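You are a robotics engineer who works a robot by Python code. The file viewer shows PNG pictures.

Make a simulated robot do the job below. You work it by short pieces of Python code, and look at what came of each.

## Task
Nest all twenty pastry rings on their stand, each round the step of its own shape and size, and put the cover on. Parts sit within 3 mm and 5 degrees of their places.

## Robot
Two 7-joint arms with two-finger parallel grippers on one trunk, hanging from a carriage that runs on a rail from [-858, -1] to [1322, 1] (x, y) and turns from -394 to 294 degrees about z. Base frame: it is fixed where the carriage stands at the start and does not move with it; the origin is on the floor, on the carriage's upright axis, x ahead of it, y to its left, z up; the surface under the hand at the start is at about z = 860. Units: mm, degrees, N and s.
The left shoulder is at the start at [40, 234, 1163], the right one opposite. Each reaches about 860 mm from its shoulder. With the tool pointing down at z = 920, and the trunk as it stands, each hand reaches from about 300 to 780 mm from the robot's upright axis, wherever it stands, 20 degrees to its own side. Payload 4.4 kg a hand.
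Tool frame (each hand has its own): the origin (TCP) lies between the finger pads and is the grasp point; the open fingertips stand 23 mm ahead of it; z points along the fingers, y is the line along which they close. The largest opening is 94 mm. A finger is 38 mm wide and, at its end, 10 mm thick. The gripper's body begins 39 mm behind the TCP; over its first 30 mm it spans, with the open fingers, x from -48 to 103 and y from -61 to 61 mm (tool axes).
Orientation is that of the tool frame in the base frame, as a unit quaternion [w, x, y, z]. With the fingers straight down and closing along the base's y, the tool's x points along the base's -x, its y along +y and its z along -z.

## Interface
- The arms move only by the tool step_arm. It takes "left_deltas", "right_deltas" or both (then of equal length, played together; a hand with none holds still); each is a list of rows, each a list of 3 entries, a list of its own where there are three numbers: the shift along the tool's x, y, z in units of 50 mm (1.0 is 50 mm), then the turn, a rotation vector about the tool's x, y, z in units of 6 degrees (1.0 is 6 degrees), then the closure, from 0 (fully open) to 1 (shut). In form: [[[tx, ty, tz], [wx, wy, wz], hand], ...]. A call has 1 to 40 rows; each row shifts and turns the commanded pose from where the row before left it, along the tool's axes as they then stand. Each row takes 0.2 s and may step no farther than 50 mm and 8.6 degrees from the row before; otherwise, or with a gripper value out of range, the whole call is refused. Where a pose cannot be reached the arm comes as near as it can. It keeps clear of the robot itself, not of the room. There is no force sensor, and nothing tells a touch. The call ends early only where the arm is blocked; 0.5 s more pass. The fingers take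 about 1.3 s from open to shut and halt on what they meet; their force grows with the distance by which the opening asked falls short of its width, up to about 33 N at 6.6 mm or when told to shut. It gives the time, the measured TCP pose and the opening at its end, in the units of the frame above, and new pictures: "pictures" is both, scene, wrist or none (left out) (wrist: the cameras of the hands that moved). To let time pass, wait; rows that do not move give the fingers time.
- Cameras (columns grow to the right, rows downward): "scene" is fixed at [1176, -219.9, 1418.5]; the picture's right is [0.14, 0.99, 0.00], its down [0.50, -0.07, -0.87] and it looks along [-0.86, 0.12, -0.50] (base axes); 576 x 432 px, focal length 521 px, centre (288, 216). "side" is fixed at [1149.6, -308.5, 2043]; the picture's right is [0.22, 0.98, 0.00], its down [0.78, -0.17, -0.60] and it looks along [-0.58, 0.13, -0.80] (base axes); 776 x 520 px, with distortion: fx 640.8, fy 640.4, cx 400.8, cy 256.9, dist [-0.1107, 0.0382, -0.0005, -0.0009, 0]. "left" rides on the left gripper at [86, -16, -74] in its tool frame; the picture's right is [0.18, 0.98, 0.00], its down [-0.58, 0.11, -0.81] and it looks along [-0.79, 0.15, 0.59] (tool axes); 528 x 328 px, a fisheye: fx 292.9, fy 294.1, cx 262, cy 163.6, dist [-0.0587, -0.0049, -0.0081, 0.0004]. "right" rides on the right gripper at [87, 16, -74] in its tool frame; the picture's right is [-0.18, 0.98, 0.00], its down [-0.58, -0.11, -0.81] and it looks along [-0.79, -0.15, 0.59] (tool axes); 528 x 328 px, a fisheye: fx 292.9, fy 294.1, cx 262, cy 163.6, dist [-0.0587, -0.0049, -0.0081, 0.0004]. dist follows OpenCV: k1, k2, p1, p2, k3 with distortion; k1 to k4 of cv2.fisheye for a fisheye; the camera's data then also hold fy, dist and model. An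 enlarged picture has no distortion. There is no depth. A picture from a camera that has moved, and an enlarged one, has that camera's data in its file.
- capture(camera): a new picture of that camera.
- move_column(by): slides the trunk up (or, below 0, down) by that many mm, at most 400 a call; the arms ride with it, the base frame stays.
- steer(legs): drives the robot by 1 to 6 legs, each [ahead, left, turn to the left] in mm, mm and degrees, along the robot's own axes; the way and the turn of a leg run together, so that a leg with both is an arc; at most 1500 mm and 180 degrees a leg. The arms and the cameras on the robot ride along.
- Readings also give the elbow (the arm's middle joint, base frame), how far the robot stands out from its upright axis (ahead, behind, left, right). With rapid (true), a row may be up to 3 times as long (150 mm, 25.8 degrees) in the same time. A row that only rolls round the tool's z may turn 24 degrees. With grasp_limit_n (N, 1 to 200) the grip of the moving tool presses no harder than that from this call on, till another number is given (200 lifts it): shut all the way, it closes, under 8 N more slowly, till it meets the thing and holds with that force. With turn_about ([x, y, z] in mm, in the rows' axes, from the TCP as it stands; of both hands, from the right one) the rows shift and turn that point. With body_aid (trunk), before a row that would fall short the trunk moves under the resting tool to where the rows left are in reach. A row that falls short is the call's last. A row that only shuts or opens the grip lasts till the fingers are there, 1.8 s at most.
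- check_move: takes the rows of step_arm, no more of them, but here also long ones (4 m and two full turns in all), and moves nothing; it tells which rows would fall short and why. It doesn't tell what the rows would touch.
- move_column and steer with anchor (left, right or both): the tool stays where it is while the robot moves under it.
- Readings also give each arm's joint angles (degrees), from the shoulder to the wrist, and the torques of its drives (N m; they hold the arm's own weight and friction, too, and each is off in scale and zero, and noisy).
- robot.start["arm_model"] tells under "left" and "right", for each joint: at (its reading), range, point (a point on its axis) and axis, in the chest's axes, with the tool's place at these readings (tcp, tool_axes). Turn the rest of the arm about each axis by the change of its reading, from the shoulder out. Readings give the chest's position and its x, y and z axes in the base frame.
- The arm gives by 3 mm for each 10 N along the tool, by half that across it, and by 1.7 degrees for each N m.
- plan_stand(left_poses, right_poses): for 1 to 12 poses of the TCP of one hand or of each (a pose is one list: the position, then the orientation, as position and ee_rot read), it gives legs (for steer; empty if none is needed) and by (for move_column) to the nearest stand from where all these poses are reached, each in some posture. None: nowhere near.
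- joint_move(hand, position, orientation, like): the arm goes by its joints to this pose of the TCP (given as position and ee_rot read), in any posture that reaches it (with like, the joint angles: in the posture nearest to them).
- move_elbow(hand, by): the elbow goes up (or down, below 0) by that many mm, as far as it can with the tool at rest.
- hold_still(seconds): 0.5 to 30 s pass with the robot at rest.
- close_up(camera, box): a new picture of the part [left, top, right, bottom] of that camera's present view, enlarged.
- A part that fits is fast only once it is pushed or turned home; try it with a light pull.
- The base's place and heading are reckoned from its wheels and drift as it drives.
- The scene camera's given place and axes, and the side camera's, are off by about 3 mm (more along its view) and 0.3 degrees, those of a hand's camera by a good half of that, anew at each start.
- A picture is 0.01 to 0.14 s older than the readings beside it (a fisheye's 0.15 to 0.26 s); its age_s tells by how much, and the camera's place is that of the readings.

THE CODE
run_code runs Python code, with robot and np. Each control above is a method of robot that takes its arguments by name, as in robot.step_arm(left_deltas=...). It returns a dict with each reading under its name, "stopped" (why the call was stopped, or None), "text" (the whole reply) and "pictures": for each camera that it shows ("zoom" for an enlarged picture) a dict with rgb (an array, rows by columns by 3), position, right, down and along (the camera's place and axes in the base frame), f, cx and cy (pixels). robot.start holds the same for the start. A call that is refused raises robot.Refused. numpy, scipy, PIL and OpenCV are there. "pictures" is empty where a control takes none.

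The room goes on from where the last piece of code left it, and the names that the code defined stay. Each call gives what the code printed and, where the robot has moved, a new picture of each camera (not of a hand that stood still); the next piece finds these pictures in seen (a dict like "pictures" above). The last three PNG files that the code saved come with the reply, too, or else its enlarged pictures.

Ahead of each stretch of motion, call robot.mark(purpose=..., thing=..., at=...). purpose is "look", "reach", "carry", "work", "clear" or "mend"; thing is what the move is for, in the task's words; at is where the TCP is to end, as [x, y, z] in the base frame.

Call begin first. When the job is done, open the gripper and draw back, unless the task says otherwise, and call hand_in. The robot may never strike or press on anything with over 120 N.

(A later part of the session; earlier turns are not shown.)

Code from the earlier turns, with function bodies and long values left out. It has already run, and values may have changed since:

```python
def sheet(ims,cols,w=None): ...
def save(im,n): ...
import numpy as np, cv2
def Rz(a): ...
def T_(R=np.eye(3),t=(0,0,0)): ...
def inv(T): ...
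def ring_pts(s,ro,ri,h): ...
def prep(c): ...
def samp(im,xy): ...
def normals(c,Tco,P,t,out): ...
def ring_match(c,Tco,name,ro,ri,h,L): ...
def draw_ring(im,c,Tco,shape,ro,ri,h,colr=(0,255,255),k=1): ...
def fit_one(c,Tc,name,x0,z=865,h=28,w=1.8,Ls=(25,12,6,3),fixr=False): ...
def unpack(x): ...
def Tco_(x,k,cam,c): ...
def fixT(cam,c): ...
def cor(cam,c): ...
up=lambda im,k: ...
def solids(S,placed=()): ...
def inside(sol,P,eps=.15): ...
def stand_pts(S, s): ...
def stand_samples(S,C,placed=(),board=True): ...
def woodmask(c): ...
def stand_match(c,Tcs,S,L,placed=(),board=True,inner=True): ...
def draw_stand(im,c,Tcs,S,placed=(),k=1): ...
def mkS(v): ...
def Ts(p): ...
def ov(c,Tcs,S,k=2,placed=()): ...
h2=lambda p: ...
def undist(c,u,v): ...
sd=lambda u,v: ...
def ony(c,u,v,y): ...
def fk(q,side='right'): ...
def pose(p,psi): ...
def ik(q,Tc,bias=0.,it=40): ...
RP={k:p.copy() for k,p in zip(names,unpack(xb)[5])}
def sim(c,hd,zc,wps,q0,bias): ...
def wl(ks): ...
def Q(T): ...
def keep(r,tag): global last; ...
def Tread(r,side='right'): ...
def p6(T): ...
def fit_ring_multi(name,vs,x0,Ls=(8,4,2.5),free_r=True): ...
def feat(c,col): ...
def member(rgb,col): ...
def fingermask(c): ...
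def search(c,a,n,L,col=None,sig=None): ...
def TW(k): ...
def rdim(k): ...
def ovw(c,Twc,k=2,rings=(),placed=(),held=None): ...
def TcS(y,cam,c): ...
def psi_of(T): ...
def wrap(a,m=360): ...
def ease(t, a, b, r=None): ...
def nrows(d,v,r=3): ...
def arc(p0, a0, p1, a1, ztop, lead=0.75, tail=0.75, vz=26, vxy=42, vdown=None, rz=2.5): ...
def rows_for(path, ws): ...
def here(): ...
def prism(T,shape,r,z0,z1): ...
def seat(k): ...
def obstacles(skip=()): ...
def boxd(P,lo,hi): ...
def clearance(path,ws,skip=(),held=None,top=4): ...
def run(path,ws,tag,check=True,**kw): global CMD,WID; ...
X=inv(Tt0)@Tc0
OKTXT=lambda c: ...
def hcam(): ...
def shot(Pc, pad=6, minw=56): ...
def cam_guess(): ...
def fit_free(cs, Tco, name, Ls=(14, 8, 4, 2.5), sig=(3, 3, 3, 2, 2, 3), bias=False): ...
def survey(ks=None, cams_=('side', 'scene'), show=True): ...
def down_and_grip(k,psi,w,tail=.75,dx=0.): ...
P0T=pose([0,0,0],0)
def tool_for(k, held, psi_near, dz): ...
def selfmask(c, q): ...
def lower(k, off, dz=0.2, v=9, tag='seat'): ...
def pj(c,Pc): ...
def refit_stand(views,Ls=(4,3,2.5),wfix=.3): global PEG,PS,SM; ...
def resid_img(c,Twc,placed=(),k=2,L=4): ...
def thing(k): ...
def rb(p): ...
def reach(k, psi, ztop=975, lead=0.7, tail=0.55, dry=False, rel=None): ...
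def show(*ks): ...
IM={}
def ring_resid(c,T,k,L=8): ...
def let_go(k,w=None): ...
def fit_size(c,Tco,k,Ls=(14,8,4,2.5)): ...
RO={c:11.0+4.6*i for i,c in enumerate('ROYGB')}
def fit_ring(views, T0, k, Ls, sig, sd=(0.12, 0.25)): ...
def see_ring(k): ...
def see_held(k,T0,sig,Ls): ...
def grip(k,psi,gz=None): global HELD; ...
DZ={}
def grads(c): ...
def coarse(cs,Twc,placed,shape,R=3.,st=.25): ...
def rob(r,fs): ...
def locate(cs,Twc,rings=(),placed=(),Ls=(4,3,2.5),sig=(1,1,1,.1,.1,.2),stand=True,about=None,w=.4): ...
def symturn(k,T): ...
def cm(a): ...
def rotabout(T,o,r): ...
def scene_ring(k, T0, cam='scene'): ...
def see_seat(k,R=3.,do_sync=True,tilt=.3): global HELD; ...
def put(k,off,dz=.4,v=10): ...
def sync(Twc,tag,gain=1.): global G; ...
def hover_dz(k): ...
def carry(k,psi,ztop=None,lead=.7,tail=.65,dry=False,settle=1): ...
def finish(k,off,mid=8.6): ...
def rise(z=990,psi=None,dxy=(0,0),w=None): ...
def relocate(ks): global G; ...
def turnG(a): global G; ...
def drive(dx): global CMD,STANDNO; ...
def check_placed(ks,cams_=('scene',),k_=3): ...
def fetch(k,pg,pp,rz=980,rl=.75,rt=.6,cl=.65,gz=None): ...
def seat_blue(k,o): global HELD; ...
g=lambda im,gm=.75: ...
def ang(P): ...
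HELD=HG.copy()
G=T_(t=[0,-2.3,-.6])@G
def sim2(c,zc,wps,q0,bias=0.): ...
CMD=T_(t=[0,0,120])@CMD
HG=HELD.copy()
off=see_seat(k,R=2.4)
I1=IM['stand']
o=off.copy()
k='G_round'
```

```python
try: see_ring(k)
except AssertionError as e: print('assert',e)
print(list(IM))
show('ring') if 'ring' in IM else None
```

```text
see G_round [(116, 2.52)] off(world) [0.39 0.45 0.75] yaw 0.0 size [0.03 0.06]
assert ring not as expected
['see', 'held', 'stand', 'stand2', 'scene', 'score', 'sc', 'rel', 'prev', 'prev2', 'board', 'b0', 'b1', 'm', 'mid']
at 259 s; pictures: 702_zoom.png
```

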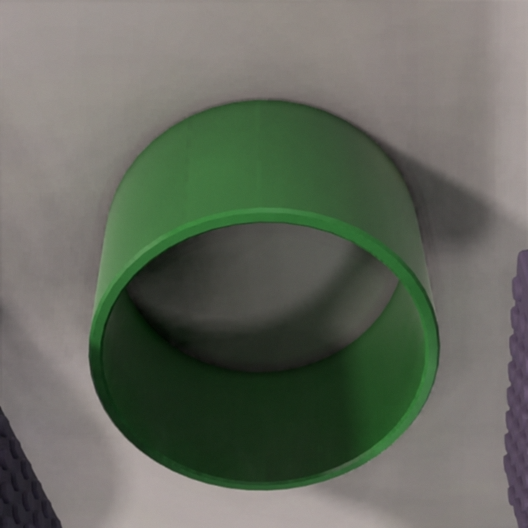

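```python
import dis
show('see')
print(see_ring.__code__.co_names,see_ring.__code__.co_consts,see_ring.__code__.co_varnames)
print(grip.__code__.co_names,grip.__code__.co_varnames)
dis.dis(see_ring)
```

```text
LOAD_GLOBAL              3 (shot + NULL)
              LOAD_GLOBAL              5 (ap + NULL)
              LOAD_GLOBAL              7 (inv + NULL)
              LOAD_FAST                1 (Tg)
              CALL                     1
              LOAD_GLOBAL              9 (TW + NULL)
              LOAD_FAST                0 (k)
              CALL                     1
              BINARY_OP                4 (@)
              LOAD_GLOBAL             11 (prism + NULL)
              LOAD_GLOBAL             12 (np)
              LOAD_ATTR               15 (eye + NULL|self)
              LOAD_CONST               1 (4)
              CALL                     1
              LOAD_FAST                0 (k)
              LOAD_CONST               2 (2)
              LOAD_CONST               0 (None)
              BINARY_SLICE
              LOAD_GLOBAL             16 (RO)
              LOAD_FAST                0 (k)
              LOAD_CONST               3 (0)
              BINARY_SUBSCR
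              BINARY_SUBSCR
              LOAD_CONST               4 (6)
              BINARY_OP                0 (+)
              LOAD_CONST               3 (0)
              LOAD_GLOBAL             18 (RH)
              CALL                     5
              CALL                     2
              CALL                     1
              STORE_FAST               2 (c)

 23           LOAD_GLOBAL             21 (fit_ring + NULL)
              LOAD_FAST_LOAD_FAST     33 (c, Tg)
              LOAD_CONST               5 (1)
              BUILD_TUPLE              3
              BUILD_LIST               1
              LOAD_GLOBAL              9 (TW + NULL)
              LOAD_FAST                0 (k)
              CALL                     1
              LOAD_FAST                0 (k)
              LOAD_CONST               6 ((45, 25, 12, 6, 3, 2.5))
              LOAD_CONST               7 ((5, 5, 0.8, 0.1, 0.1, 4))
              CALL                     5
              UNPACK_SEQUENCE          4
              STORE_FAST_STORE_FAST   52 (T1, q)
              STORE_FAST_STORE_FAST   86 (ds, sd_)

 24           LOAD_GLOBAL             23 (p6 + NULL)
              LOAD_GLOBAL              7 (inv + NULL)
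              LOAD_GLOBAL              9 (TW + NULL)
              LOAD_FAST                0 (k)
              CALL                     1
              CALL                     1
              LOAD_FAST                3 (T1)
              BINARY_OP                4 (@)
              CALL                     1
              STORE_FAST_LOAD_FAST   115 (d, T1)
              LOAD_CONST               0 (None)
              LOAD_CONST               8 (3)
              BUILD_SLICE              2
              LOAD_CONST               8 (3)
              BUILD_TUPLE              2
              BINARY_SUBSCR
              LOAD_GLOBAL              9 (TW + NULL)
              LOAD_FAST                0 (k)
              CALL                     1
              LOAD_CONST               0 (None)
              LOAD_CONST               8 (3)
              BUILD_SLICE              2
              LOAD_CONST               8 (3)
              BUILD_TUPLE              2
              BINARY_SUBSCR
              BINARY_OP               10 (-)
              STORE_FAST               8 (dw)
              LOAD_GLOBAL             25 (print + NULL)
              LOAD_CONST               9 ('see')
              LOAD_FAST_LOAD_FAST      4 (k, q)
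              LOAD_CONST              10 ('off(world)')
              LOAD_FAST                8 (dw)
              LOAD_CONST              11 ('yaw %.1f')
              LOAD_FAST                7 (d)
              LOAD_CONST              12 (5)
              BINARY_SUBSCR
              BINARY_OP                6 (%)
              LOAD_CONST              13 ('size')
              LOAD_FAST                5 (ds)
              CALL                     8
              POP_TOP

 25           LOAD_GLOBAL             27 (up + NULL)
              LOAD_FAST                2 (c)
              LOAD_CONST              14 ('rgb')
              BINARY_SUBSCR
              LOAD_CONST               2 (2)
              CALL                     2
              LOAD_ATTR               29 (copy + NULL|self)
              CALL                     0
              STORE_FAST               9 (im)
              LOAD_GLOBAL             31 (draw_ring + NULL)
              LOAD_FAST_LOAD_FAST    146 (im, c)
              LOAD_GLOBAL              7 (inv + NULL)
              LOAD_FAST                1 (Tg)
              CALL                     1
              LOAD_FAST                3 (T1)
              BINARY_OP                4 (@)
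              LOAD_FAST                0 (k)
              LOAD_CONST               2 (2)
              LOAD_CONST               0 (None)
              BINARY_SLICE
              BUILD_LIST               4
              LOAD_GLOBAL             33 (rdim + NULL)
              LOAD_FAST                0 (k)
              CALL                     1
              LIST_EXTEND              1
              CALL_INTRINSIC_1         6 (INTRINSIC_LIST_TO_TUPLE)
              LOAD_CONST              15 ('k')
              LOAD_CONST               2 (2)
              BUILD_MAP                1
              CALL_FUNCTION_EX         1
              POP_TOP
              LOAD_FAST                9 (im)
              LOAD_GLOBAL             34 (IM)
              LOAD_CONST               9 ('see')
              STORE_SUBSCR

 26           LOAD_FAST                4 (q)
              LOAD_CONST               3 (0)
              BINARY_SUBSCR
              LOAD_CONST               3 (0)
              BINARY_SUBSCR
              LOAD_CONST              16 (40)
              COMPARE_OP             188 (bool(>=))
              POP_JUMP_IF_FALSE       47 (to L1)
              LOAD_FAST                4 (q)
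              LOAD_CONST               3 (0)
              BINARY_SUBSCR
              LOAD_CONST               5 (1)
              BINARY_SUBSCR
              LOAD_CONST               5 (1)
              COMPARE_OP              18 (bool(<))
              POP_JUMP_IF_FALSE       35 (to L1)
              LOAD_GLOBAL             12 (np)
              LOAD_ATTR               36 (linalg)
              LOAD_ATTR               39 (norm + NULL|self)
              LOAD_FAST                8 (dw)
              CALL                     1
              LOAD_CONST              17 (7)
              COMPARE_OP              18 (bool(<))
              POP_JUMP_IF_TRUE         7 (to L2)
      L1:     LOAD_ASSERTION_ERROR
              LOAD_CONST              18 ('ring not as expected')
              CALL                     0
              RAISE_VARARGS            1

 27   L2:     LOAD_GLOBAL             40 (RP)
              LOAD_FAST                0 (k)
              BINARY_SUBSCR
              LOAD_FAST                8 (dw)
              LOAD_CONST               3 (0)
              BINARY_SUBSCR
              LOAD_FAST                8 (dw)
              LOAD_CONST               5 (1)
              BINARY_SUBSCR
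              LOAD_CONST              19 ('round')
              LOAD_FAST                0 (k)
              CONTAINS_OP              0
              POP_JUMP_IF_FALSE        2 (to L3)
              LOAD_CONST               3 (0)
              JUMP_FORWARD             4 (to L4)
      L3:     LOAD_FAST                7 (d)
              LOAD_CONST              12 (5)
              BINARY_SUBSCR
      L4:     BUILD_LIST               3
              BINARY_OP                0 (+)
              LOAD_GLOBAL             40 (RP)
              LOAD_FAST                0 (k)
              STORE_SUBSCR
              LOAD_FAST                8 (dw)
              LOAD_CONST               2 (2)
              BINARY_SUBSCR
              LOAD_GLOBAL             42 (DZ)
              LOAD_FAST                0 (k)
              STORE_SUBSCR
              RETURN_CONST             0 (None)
at 259 s; pictures: a.png
```

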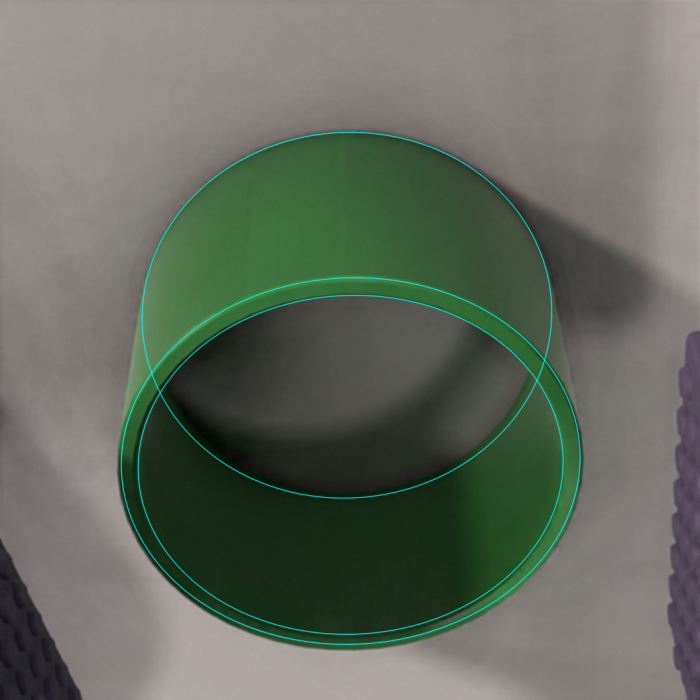

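```python
RP[k]=RP[k]+[0.5,0.45,0];DZ[k]=.75
grip(k,5);HG=HELD.copy()
carry(k,5,lead=.7,settle=2)
off=see_seat(k,R=4)
print('with grip pose',(G@CMD@HG)[:3,3]-seat(k)[:3,3])
show('sc','stand','scene','held')
```

```text
clear [('G_round', (7.8, 'tip', 2.5)), ('B_drop', (18.4, 'finger', 5.0)), ('B_round', (66.5, 'rail', 5.0))]
grip G_round t=262.0 stop: None [579.8, -193.6, 888.4] [-0.004, -0.044, 0.999, 0.002] w 49.8 q [ 20  66 -65  81  68 -46  51] el [434.5, -367.4, 1286.0]
   reading-cmd (base) [-0.09 -1.73  2.53] rot(tool) [-0.25  0.45  0.07] rows 6
held G_round [(90, 0.74)] [ -1.76  -0.44 -29.7   -0.01  -0.07  -5.  ] size [0.   0.06]
clear [('R_round', (7.0, 'ring', 18.0)), ('O_round', (13.0, 'ring', 18.0)), ('Y_round', (19.0, 'ring', 18.0)), ('B_drop', (27.0, 'finger', 0.5))] 20
carry G_round t=266.1 stop: None [297.8, -19.2, 966.0] [-0.003, -0.044, 0.999, 0.001] w 49.8 q [ 15  51 -71 126  30 -81 106] el [397.7, -323.8, 1203.6]
   reading-cmd (base) [-0.79  0.42  1.41] rot(tool) [-0.13  0.34  0.07] rows 20
stand: coarse [-1.18 -0.28 -1.6 ] 0.80/0.56 own [-1.19 -0.31 -1.36] all [-1.12 -0.38 -1.22] 156 0.59 final [-1.12 -0.39 -1.21] 156 0.55 rot [ 0.11  0.17 -0.22]
hand: world off [-1.31 -0.51 51.52] [(84, 0.37)] [-0.04 -0.06] in hand [ -1.88  -0.63 -29.47  -0.02  -0.26  -5.  ]
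scene: differs by [ 0.56  0.52 -0.82] [(42, 0.27)]
OFF G_round [-0.77 -0.56 50.86  0.11 -0.09 -0.  ] world [-0.77 -0.56 50.86]
with grip pose [-1.12 -0.38 51.29]
at 266 s; pictures: scene, right, side, a.png
```

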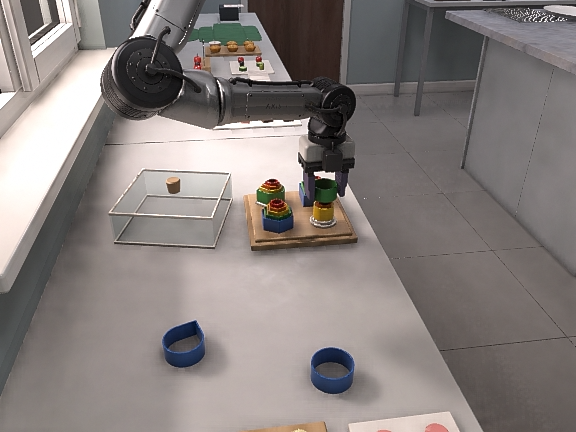

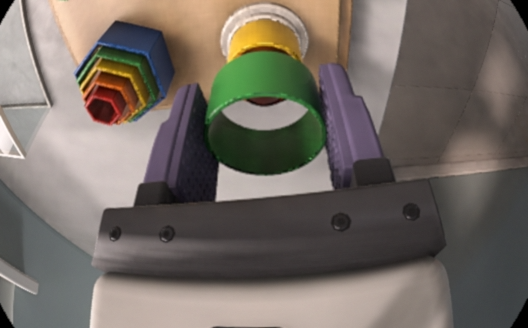

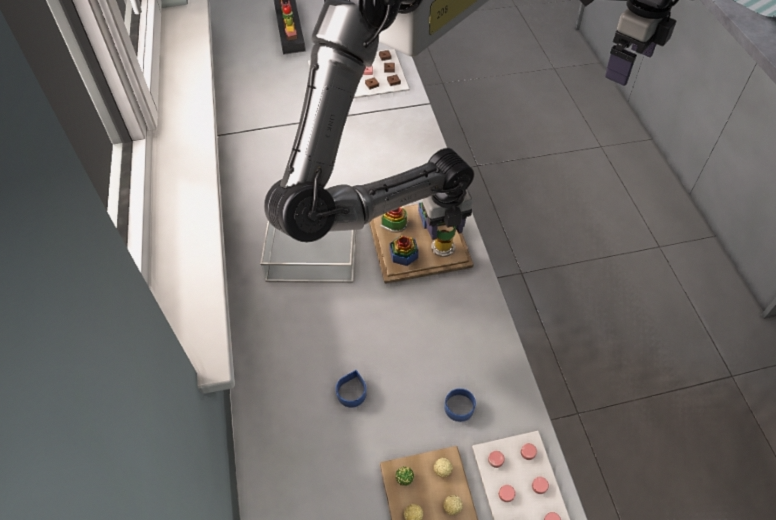

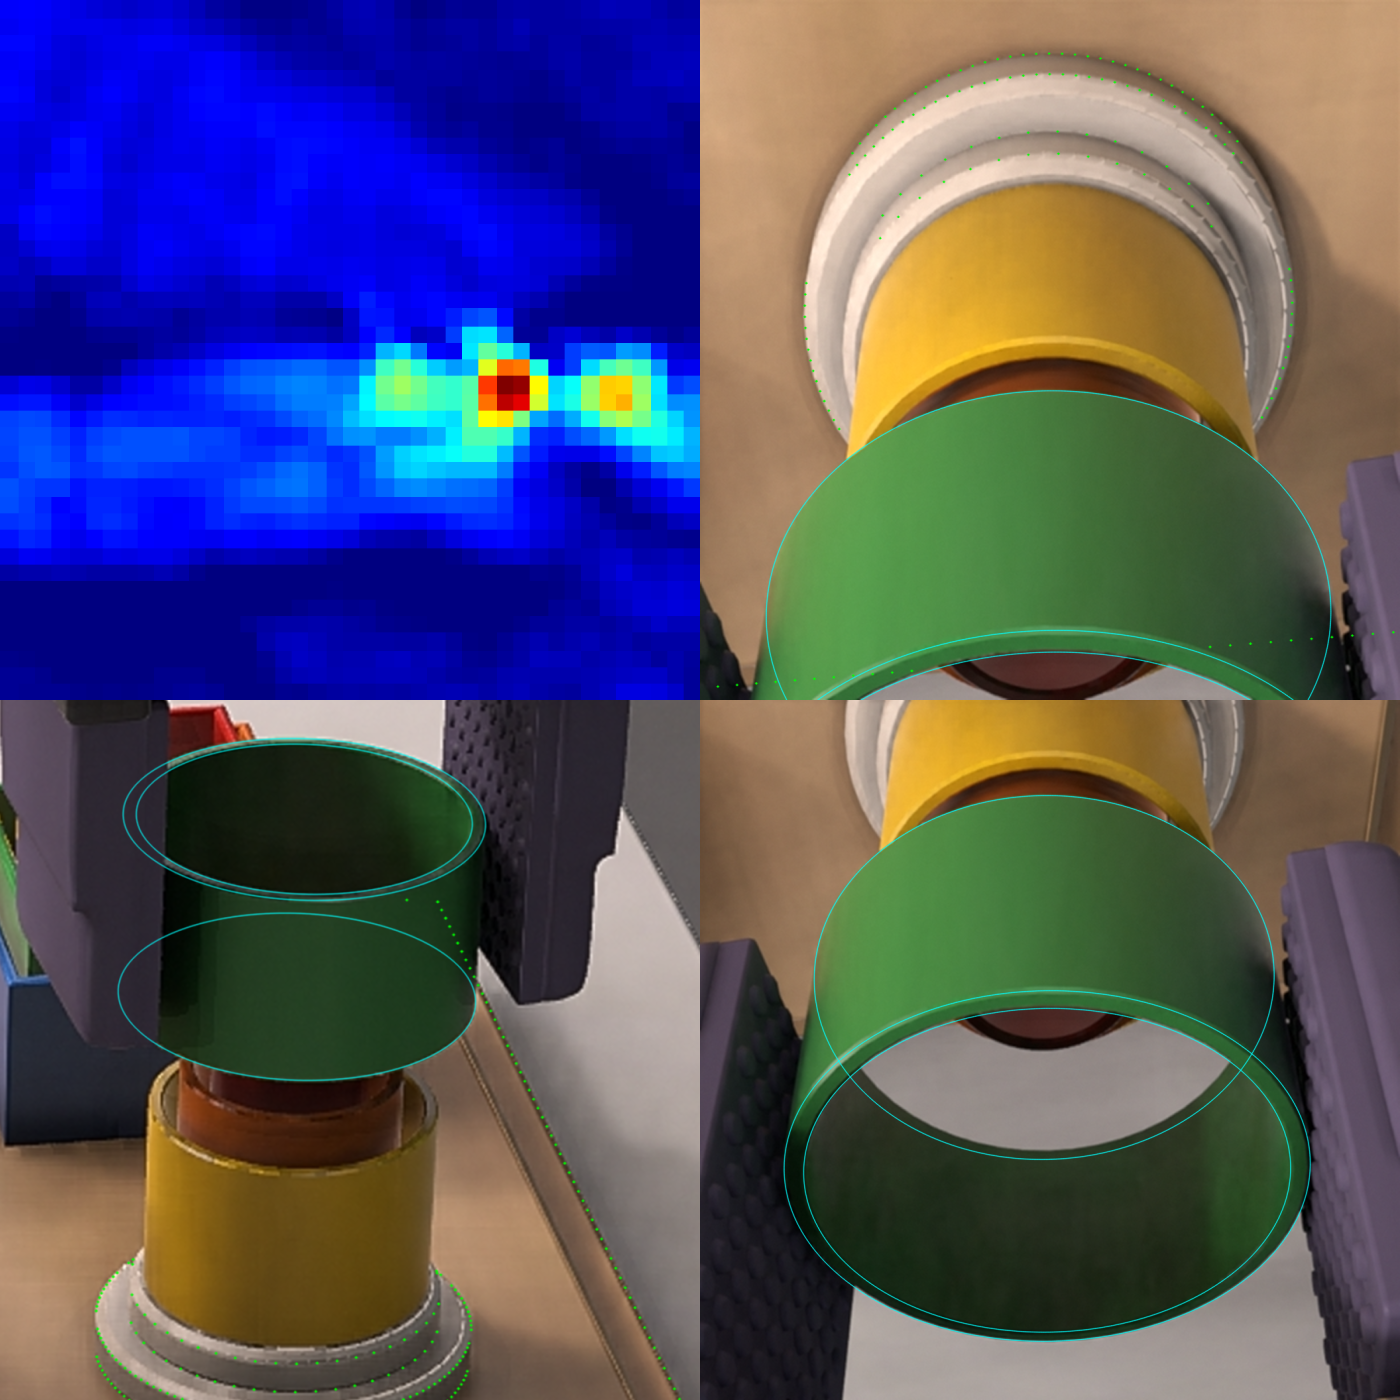

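```python
put(k,off,dz=9.4,v=13)
off=see_seat(k,R=2.4)
show('sc','stand','scene','held')
```

```text
seat G_round t=267.6 stop: None [299.6, -19.7, 926.7] [-0.003, -0.044, 0.999, 0.001] w 49.8 q [ 13  49 -72 119  27 -76 104] el [387.9, -318.7, 1191.2]
   reading-cmd (base) [ 0.24 -0.65  3.57] rot(tool) [-0.13  0.34  0.07] rows 7
stand: coarse [ 0.58 -0.46  0.5 ] 0.68/0.37 own [ 0.17 -0.3   1.25] all [ 0.1  -0.34  1.53] 161 0.59 final [ 0.09 -0.32  1.51] 143 0.58 rot [ 0.11  0.15 -0.03]
hand: world off [-0.4  -0.27 11.47] [(53, 0.25)] [-0.02 -0.01] in hand [ -1.84  -0.62 -29.57  -0.02  -0.28  -5.  ]
scene: differs by [ 1.11 -0.74 -2.17] [(37, 0.78)]
OFF G_round [-0.4  -0.27 11.47  0.1  -0.14  0.  ] world [-0.4  -0.27 11.47]
at 268 s; pictures: scene, right, side, a.png
```

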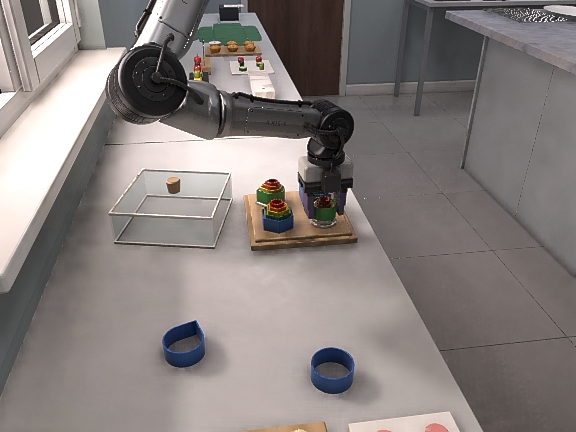

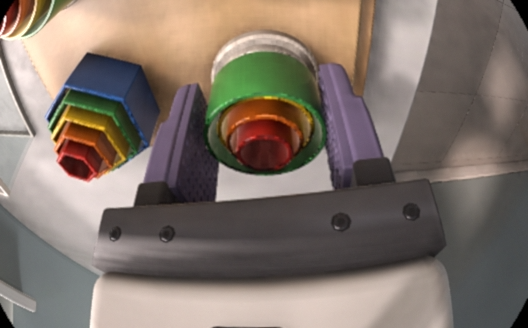

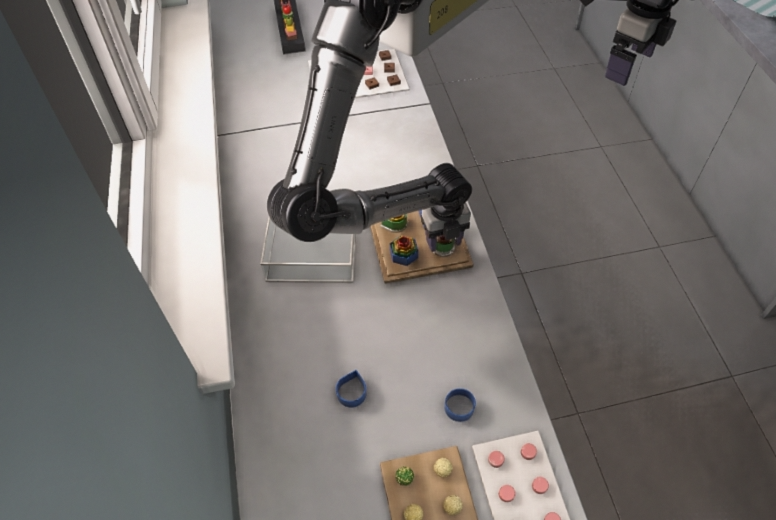

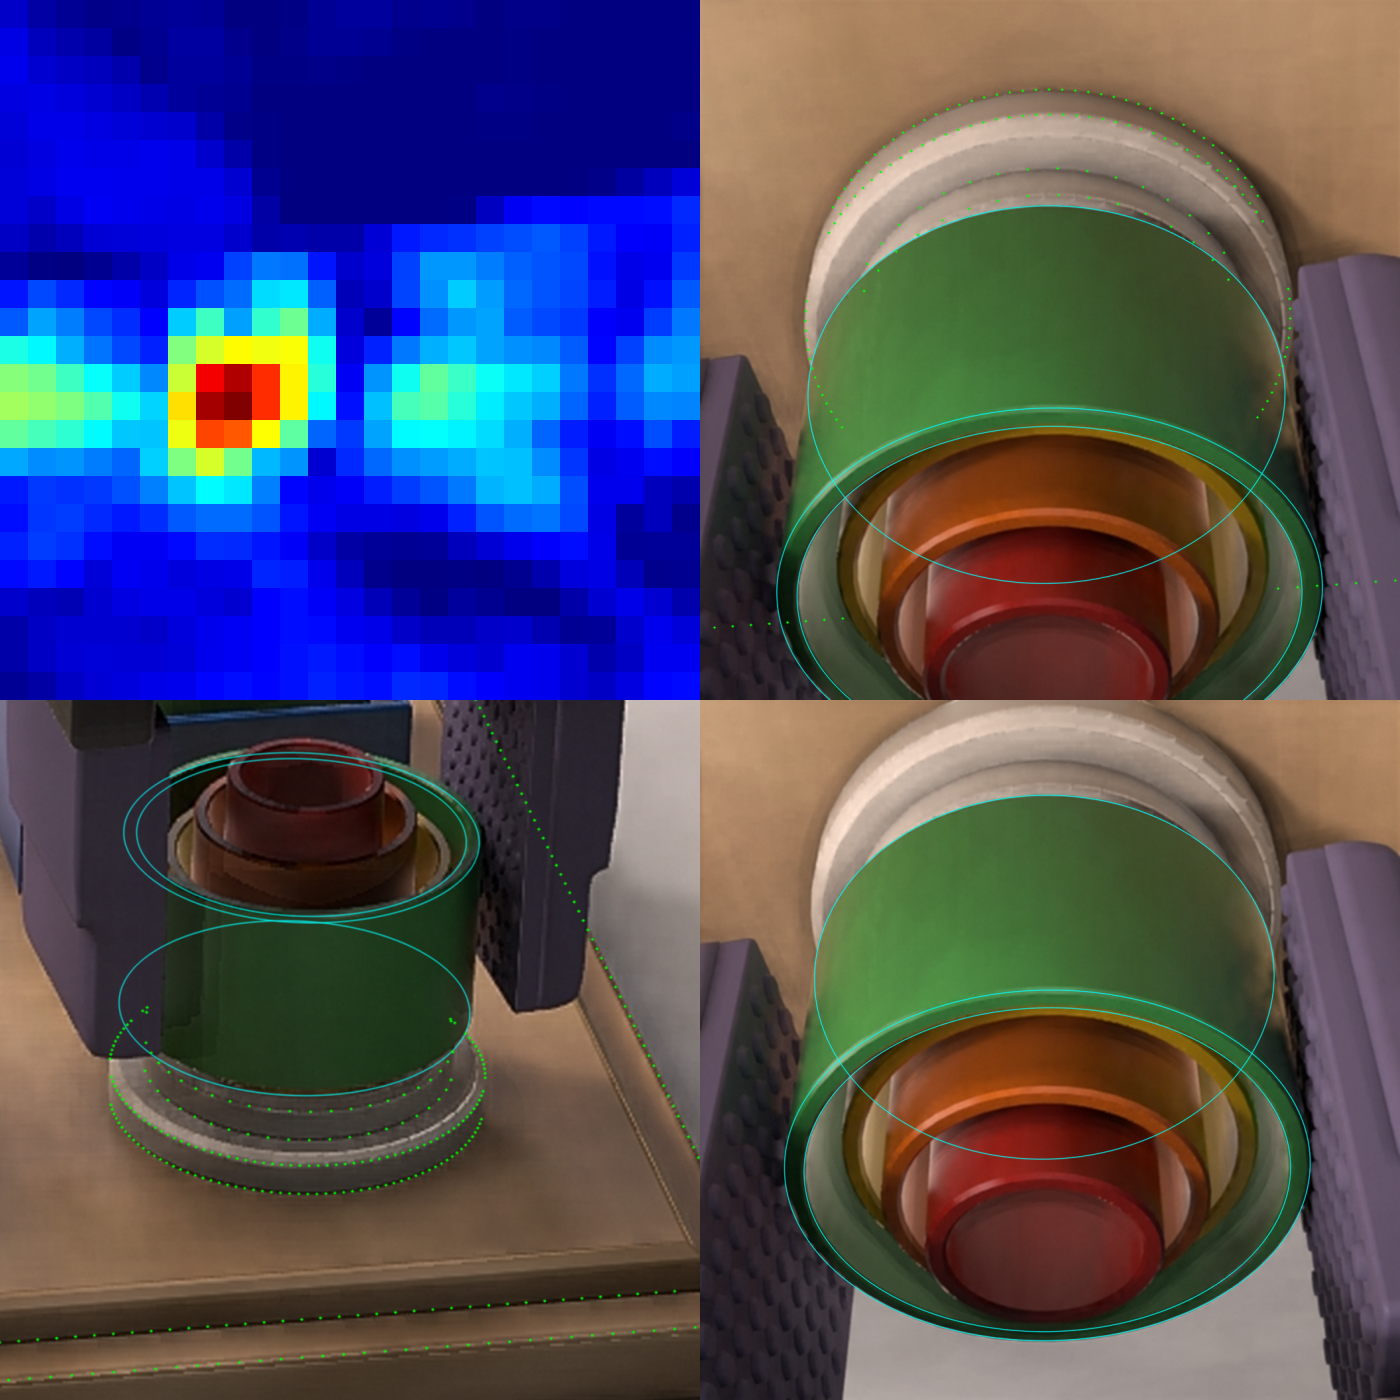

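```python
put(k,np.array([0.0,-0.2,10.9,0,0,0]),dz=.2)
off=see_seat(k,R=2,tilt=1.5)
show('sc','stand','scene','held')
```

```text
seat G_round t=268.5 stop: None [299.6, -19.6, 915.9] [-0.003, -0.044, 0.999, 0.002] w 49.8 q [ 13  48 -72 118  27 -75 104] el [384.0, -312.0, 1187.3]
   reading-cmd (base) [ 0.24 -0.75  3.47] rot(tool) [-0.24  0.33  0.07] rows 4
stand: coarse [ 0.98 -0.08 -0.2 ] 0.63/0.42 own [ 1.17 -0.16 -0.52] all [ 1.15 -0.13 -0.43] 112 0.52 final [ 1.16 -0.11 -0.45] 102 0.56 rot [-0.07  0.1   0.08]
hand: world off [ 0.8  -0.27  0.2 ] [(39, 0.25)] [-0.  0.] in hand [ -1.83  -0.61 -29.69   0.03  -0.19  -5.  ]
scene: differs by [ 0.06  0.11 -0.05] [(32, 0.18)]
OFF G_round [ 0.83 -0.28  0.16 -0.03 -0.09 -0.  ] world [ 0.83 -0.27  0.16]
at 269 s; pictures: scene, right, side, a.png
```

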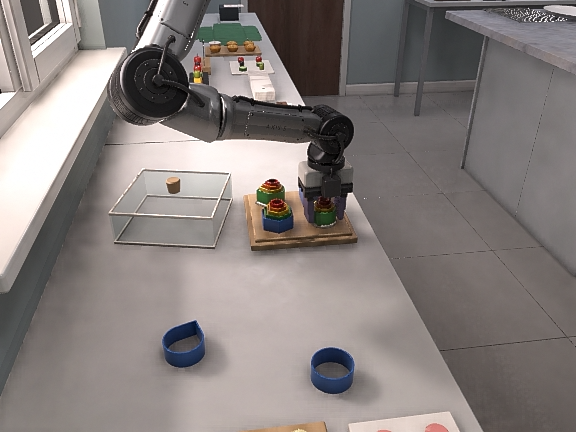

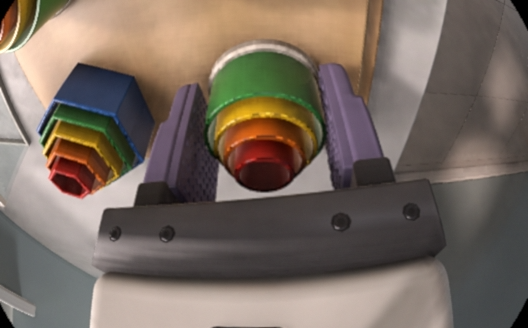

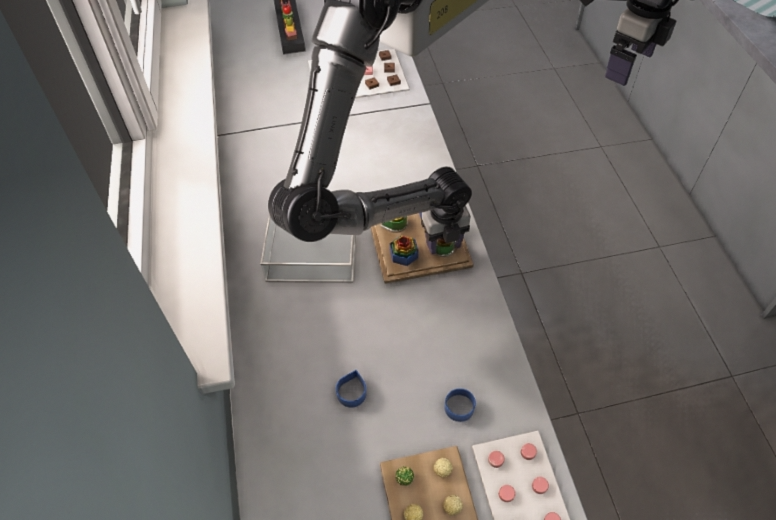

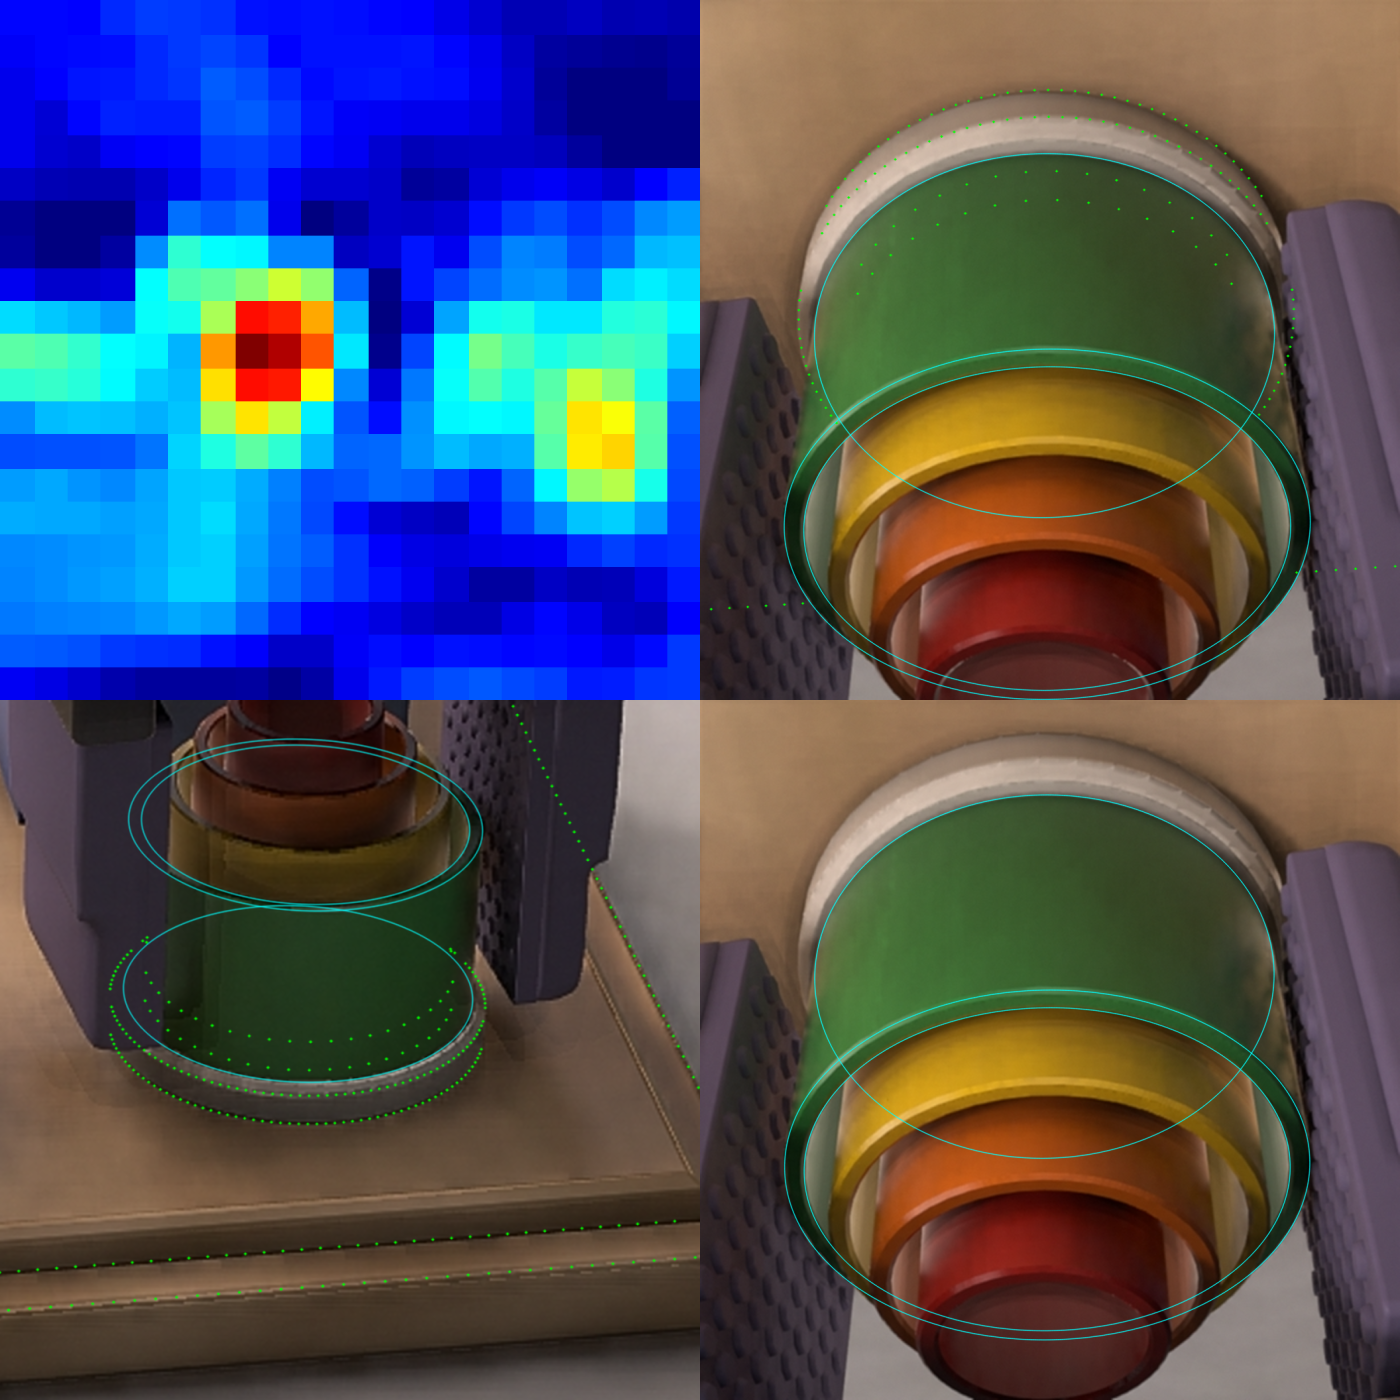

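```python
let_go(k)
k='B_round'
reach(k,5,ztop=978,lead=.8,tail=.6);see_ring(k)
grip(k,5);HG=HELD.copy()
carry(k,5,lead=.7,settle=2)
off=see_seat(k,R=4)
print('with grip pose',(G@CMD@HG)[:3,3]-seat(k)[:3,3])
show('sc','stand','scene','held')
```

```text
open G_round t=269.3 stop: None [299.3, -19.5, 915.6] [-0.003, -0.044, 0.999, 0.002] w 66.6 q [ 13  48 -72 117  27 -75 104] el [386.5, -315.5, 1190.8]
   reading-cmd (base) [-0.06 -0.65  3.17] rot(tool) [-0.24  0.33  0.07] rows 1
clear [('G_round', (8.2, 'tip', 0.5)), ('peg_round', (10.5, 'tip', 0.5)), ('Y_round', (12.8, 'tip', 0.5)), ('board', (14.5, 'tip', 0.5))] 20
reach B_round t=273.5 stop: None [674.9, -86.9, 920.3] [-0.003, -0.044, 0.999, 0.002] w 75.8 q [ 34  51 -60  62  68 -62  41] el [464.5, -270.7, 1245.9]
   reading-cmd (base) [-0.86 -3.86  2.03] rot(tool) [-0.24  0.33  0.16] rows 20
see B_round [(104, 0.66)] off(world) [-0.69  1.26  1.6 ] yaw 0.0 size [0.05 0.15]
clear [('B_round', (7.8, 'tip', 2.5))]
grip B_round t=276.4 stop: None [671.5, -82.7, 888.0] [-0.003, -0.043, 0.999, 0.002] w 59.6 q [ 34  47 -60  55  68 -59  38] el [453.5, -249.9, 1232.7]
   reading-cmd (base) [-3.5  -1.61  1.13] rot(tool) [-0.24  0.33  0.28] rows 6
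held B_round [(71, 1.45)] [  1.23  -0.48 -29.16   0.01  -0.03  -5.  ] size [0.02 0.09]
Traceback (most recent call last):
  File "code94", line 4, in <module>
    grip(k,5);HG=HELD.copy()
    ~~~~^^^^^
AssertionError
at 276 s; pictures: scene, right, side, 735_zoom.png, 738_zoom.png
```

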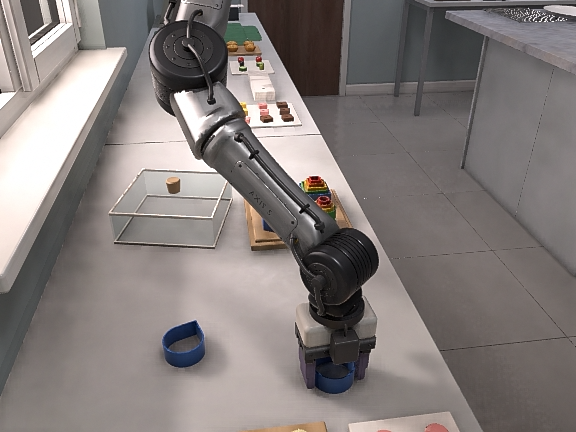

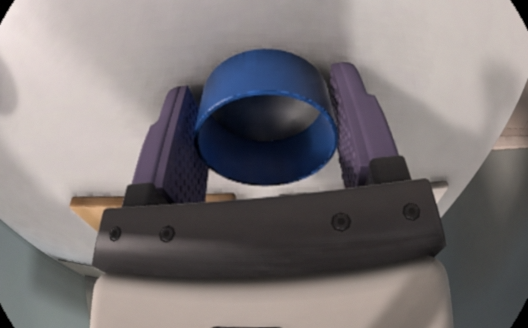

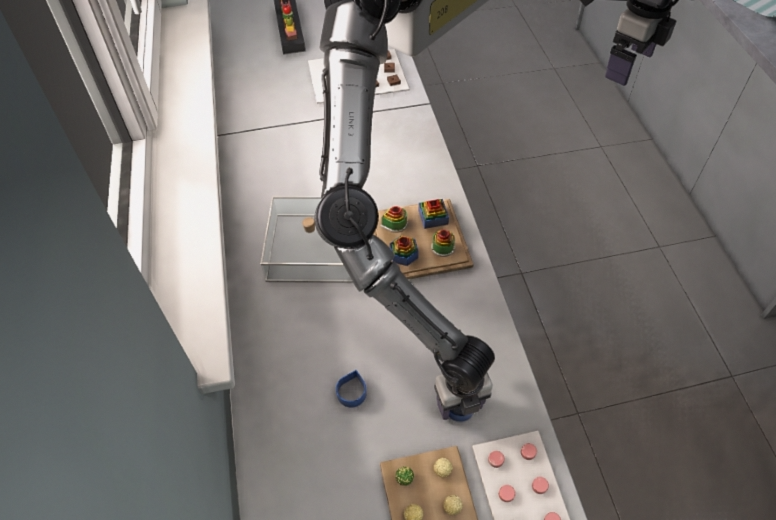

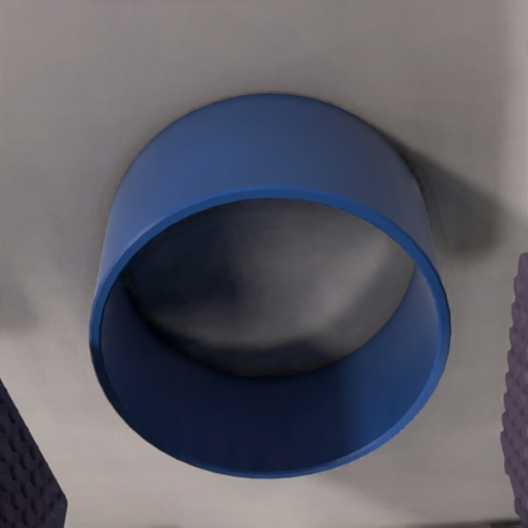

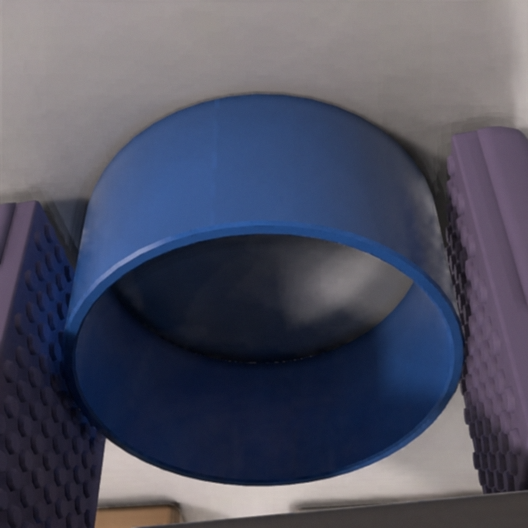

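```python
I0=IM['held'];print(p6(P0T@HELD))
H0=inv(P0T)@T_(Rz(-5),[1.23,-0.48,-29.16])
ims=[I0]
for d in ([0,0,0],[.8,0,0],[-.8,0,0]):
    Th=see_held(k,inv(X)@inv(P0T)@T_(t=d)@P0T@H0,(1.5,1,1.2,.3,.3,1),(30,14,7,4,2.5));ims.append(IM['held'])
save(sheet(ims,2,700),'a')
```

```text
[ -1.83  -0.61 -29.69   0.03  -0.19  -5.  ]
held B_round [(70, 0.36)] [  0.65  -0.58 -28.22  -0.01  -0.14  -5.  ] size [-0.01  0.02]
held B_round [(69, 0.31)] [  0.67  -0.57 -28.2   -0.01  -0.16  -5.  ] size [-0.01  0.03]
held B_round [(71, 0.3)] [  0.6   -0.54 -28.14  -0.02  -0.12  -5.  ] size [-0.02  0.02]
at 276 s; pictures: a.png
```

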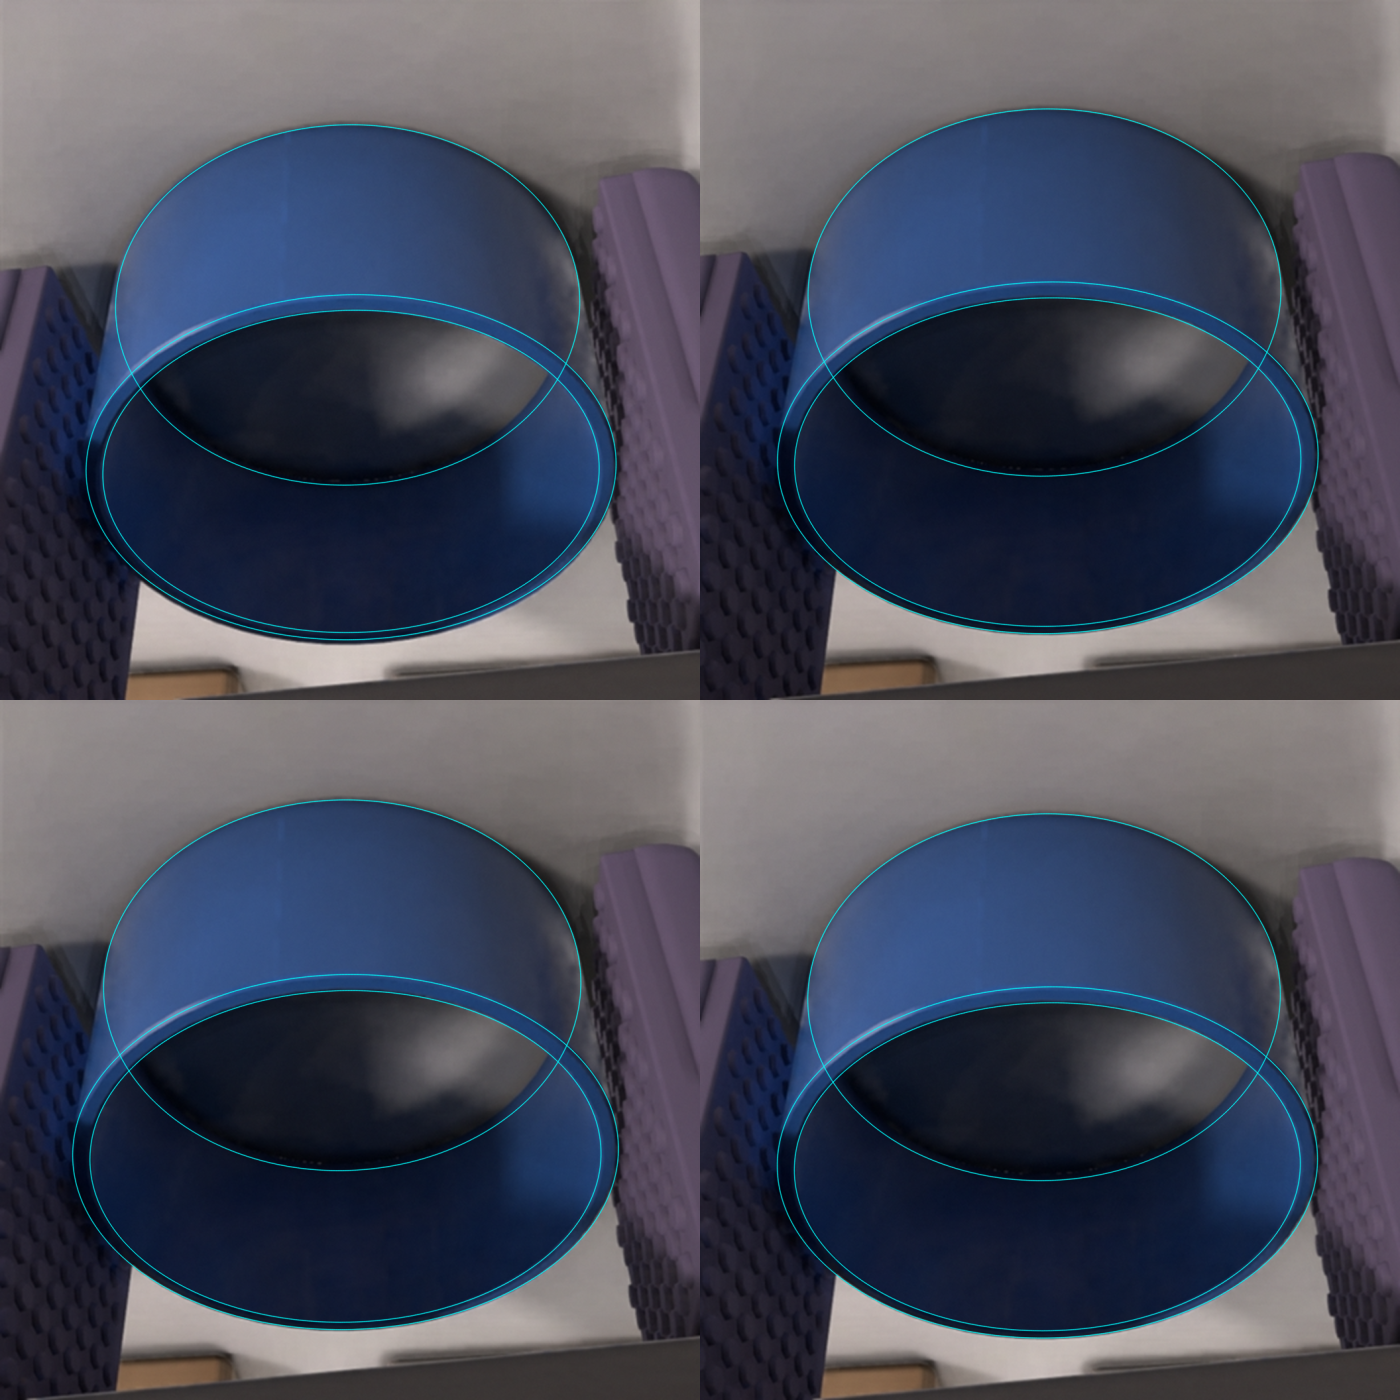

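```python
HELD=inv(P0T)@T_(Rz(-5),[1.2,-0.55,-28.8]);HG=HELD.copy()
carry(k,5,lead=.7,settle=2)
off=see_seat(k,R=4)
print('with grip pose',(G@CMD@HG)[:3,3]-seat(k)[:3,3])
show('sc','stand','scene','held')
```

```text
clear [('R_round', (7.0, 'ring', 21.0)), ('O_round', (13.0, 'ring', 21.0)), ('Y_round', (19.0, 'ring', 21.0)), ('G_round', (25.0, 'ring', 21.0))] 21
carry B_round t=280.7 stop: None [294.6, -18.9, 966.6] [-0.003, -0.043, 0.999, 0.002] w 59.6 q [ 15  51 -72 127  29 -81 107] el [398.9, -322.6, 1205.3]
   reading-cmd (base) [-0.9   0.06  2.75] rot(tool) [-0.24  0.33  0.28] rows 21
stand: coarse [-0.76  0.28 -1.41] 0.82/0.55 own [-1.07  0.31 -0.96] all [-1.18  0.38 -0.81] 106 0.51 final [-1.19  0.38 -0.81] 106 0.48 rot [ 0.1   0.07 -0.17]
hand: world off [-1.51  0.34 58.19] [(91, 0.39)] [-0.02 -0.  ] in hand [  0.91  -0.61 -28.3    0.    -0.26  -5.  ]
scene: differs by [ 0.29  0.09 -0.49] [(53, 0.32)]
OFF B_round [-1.17  0.32 57.8   0.12 -0.19 -0.  ] world [-1.17  0.32 57.8 ]
with grip pose [-1.19  0.38 57.69]
at 281 s; pictures: scene, right, side, a.png
```

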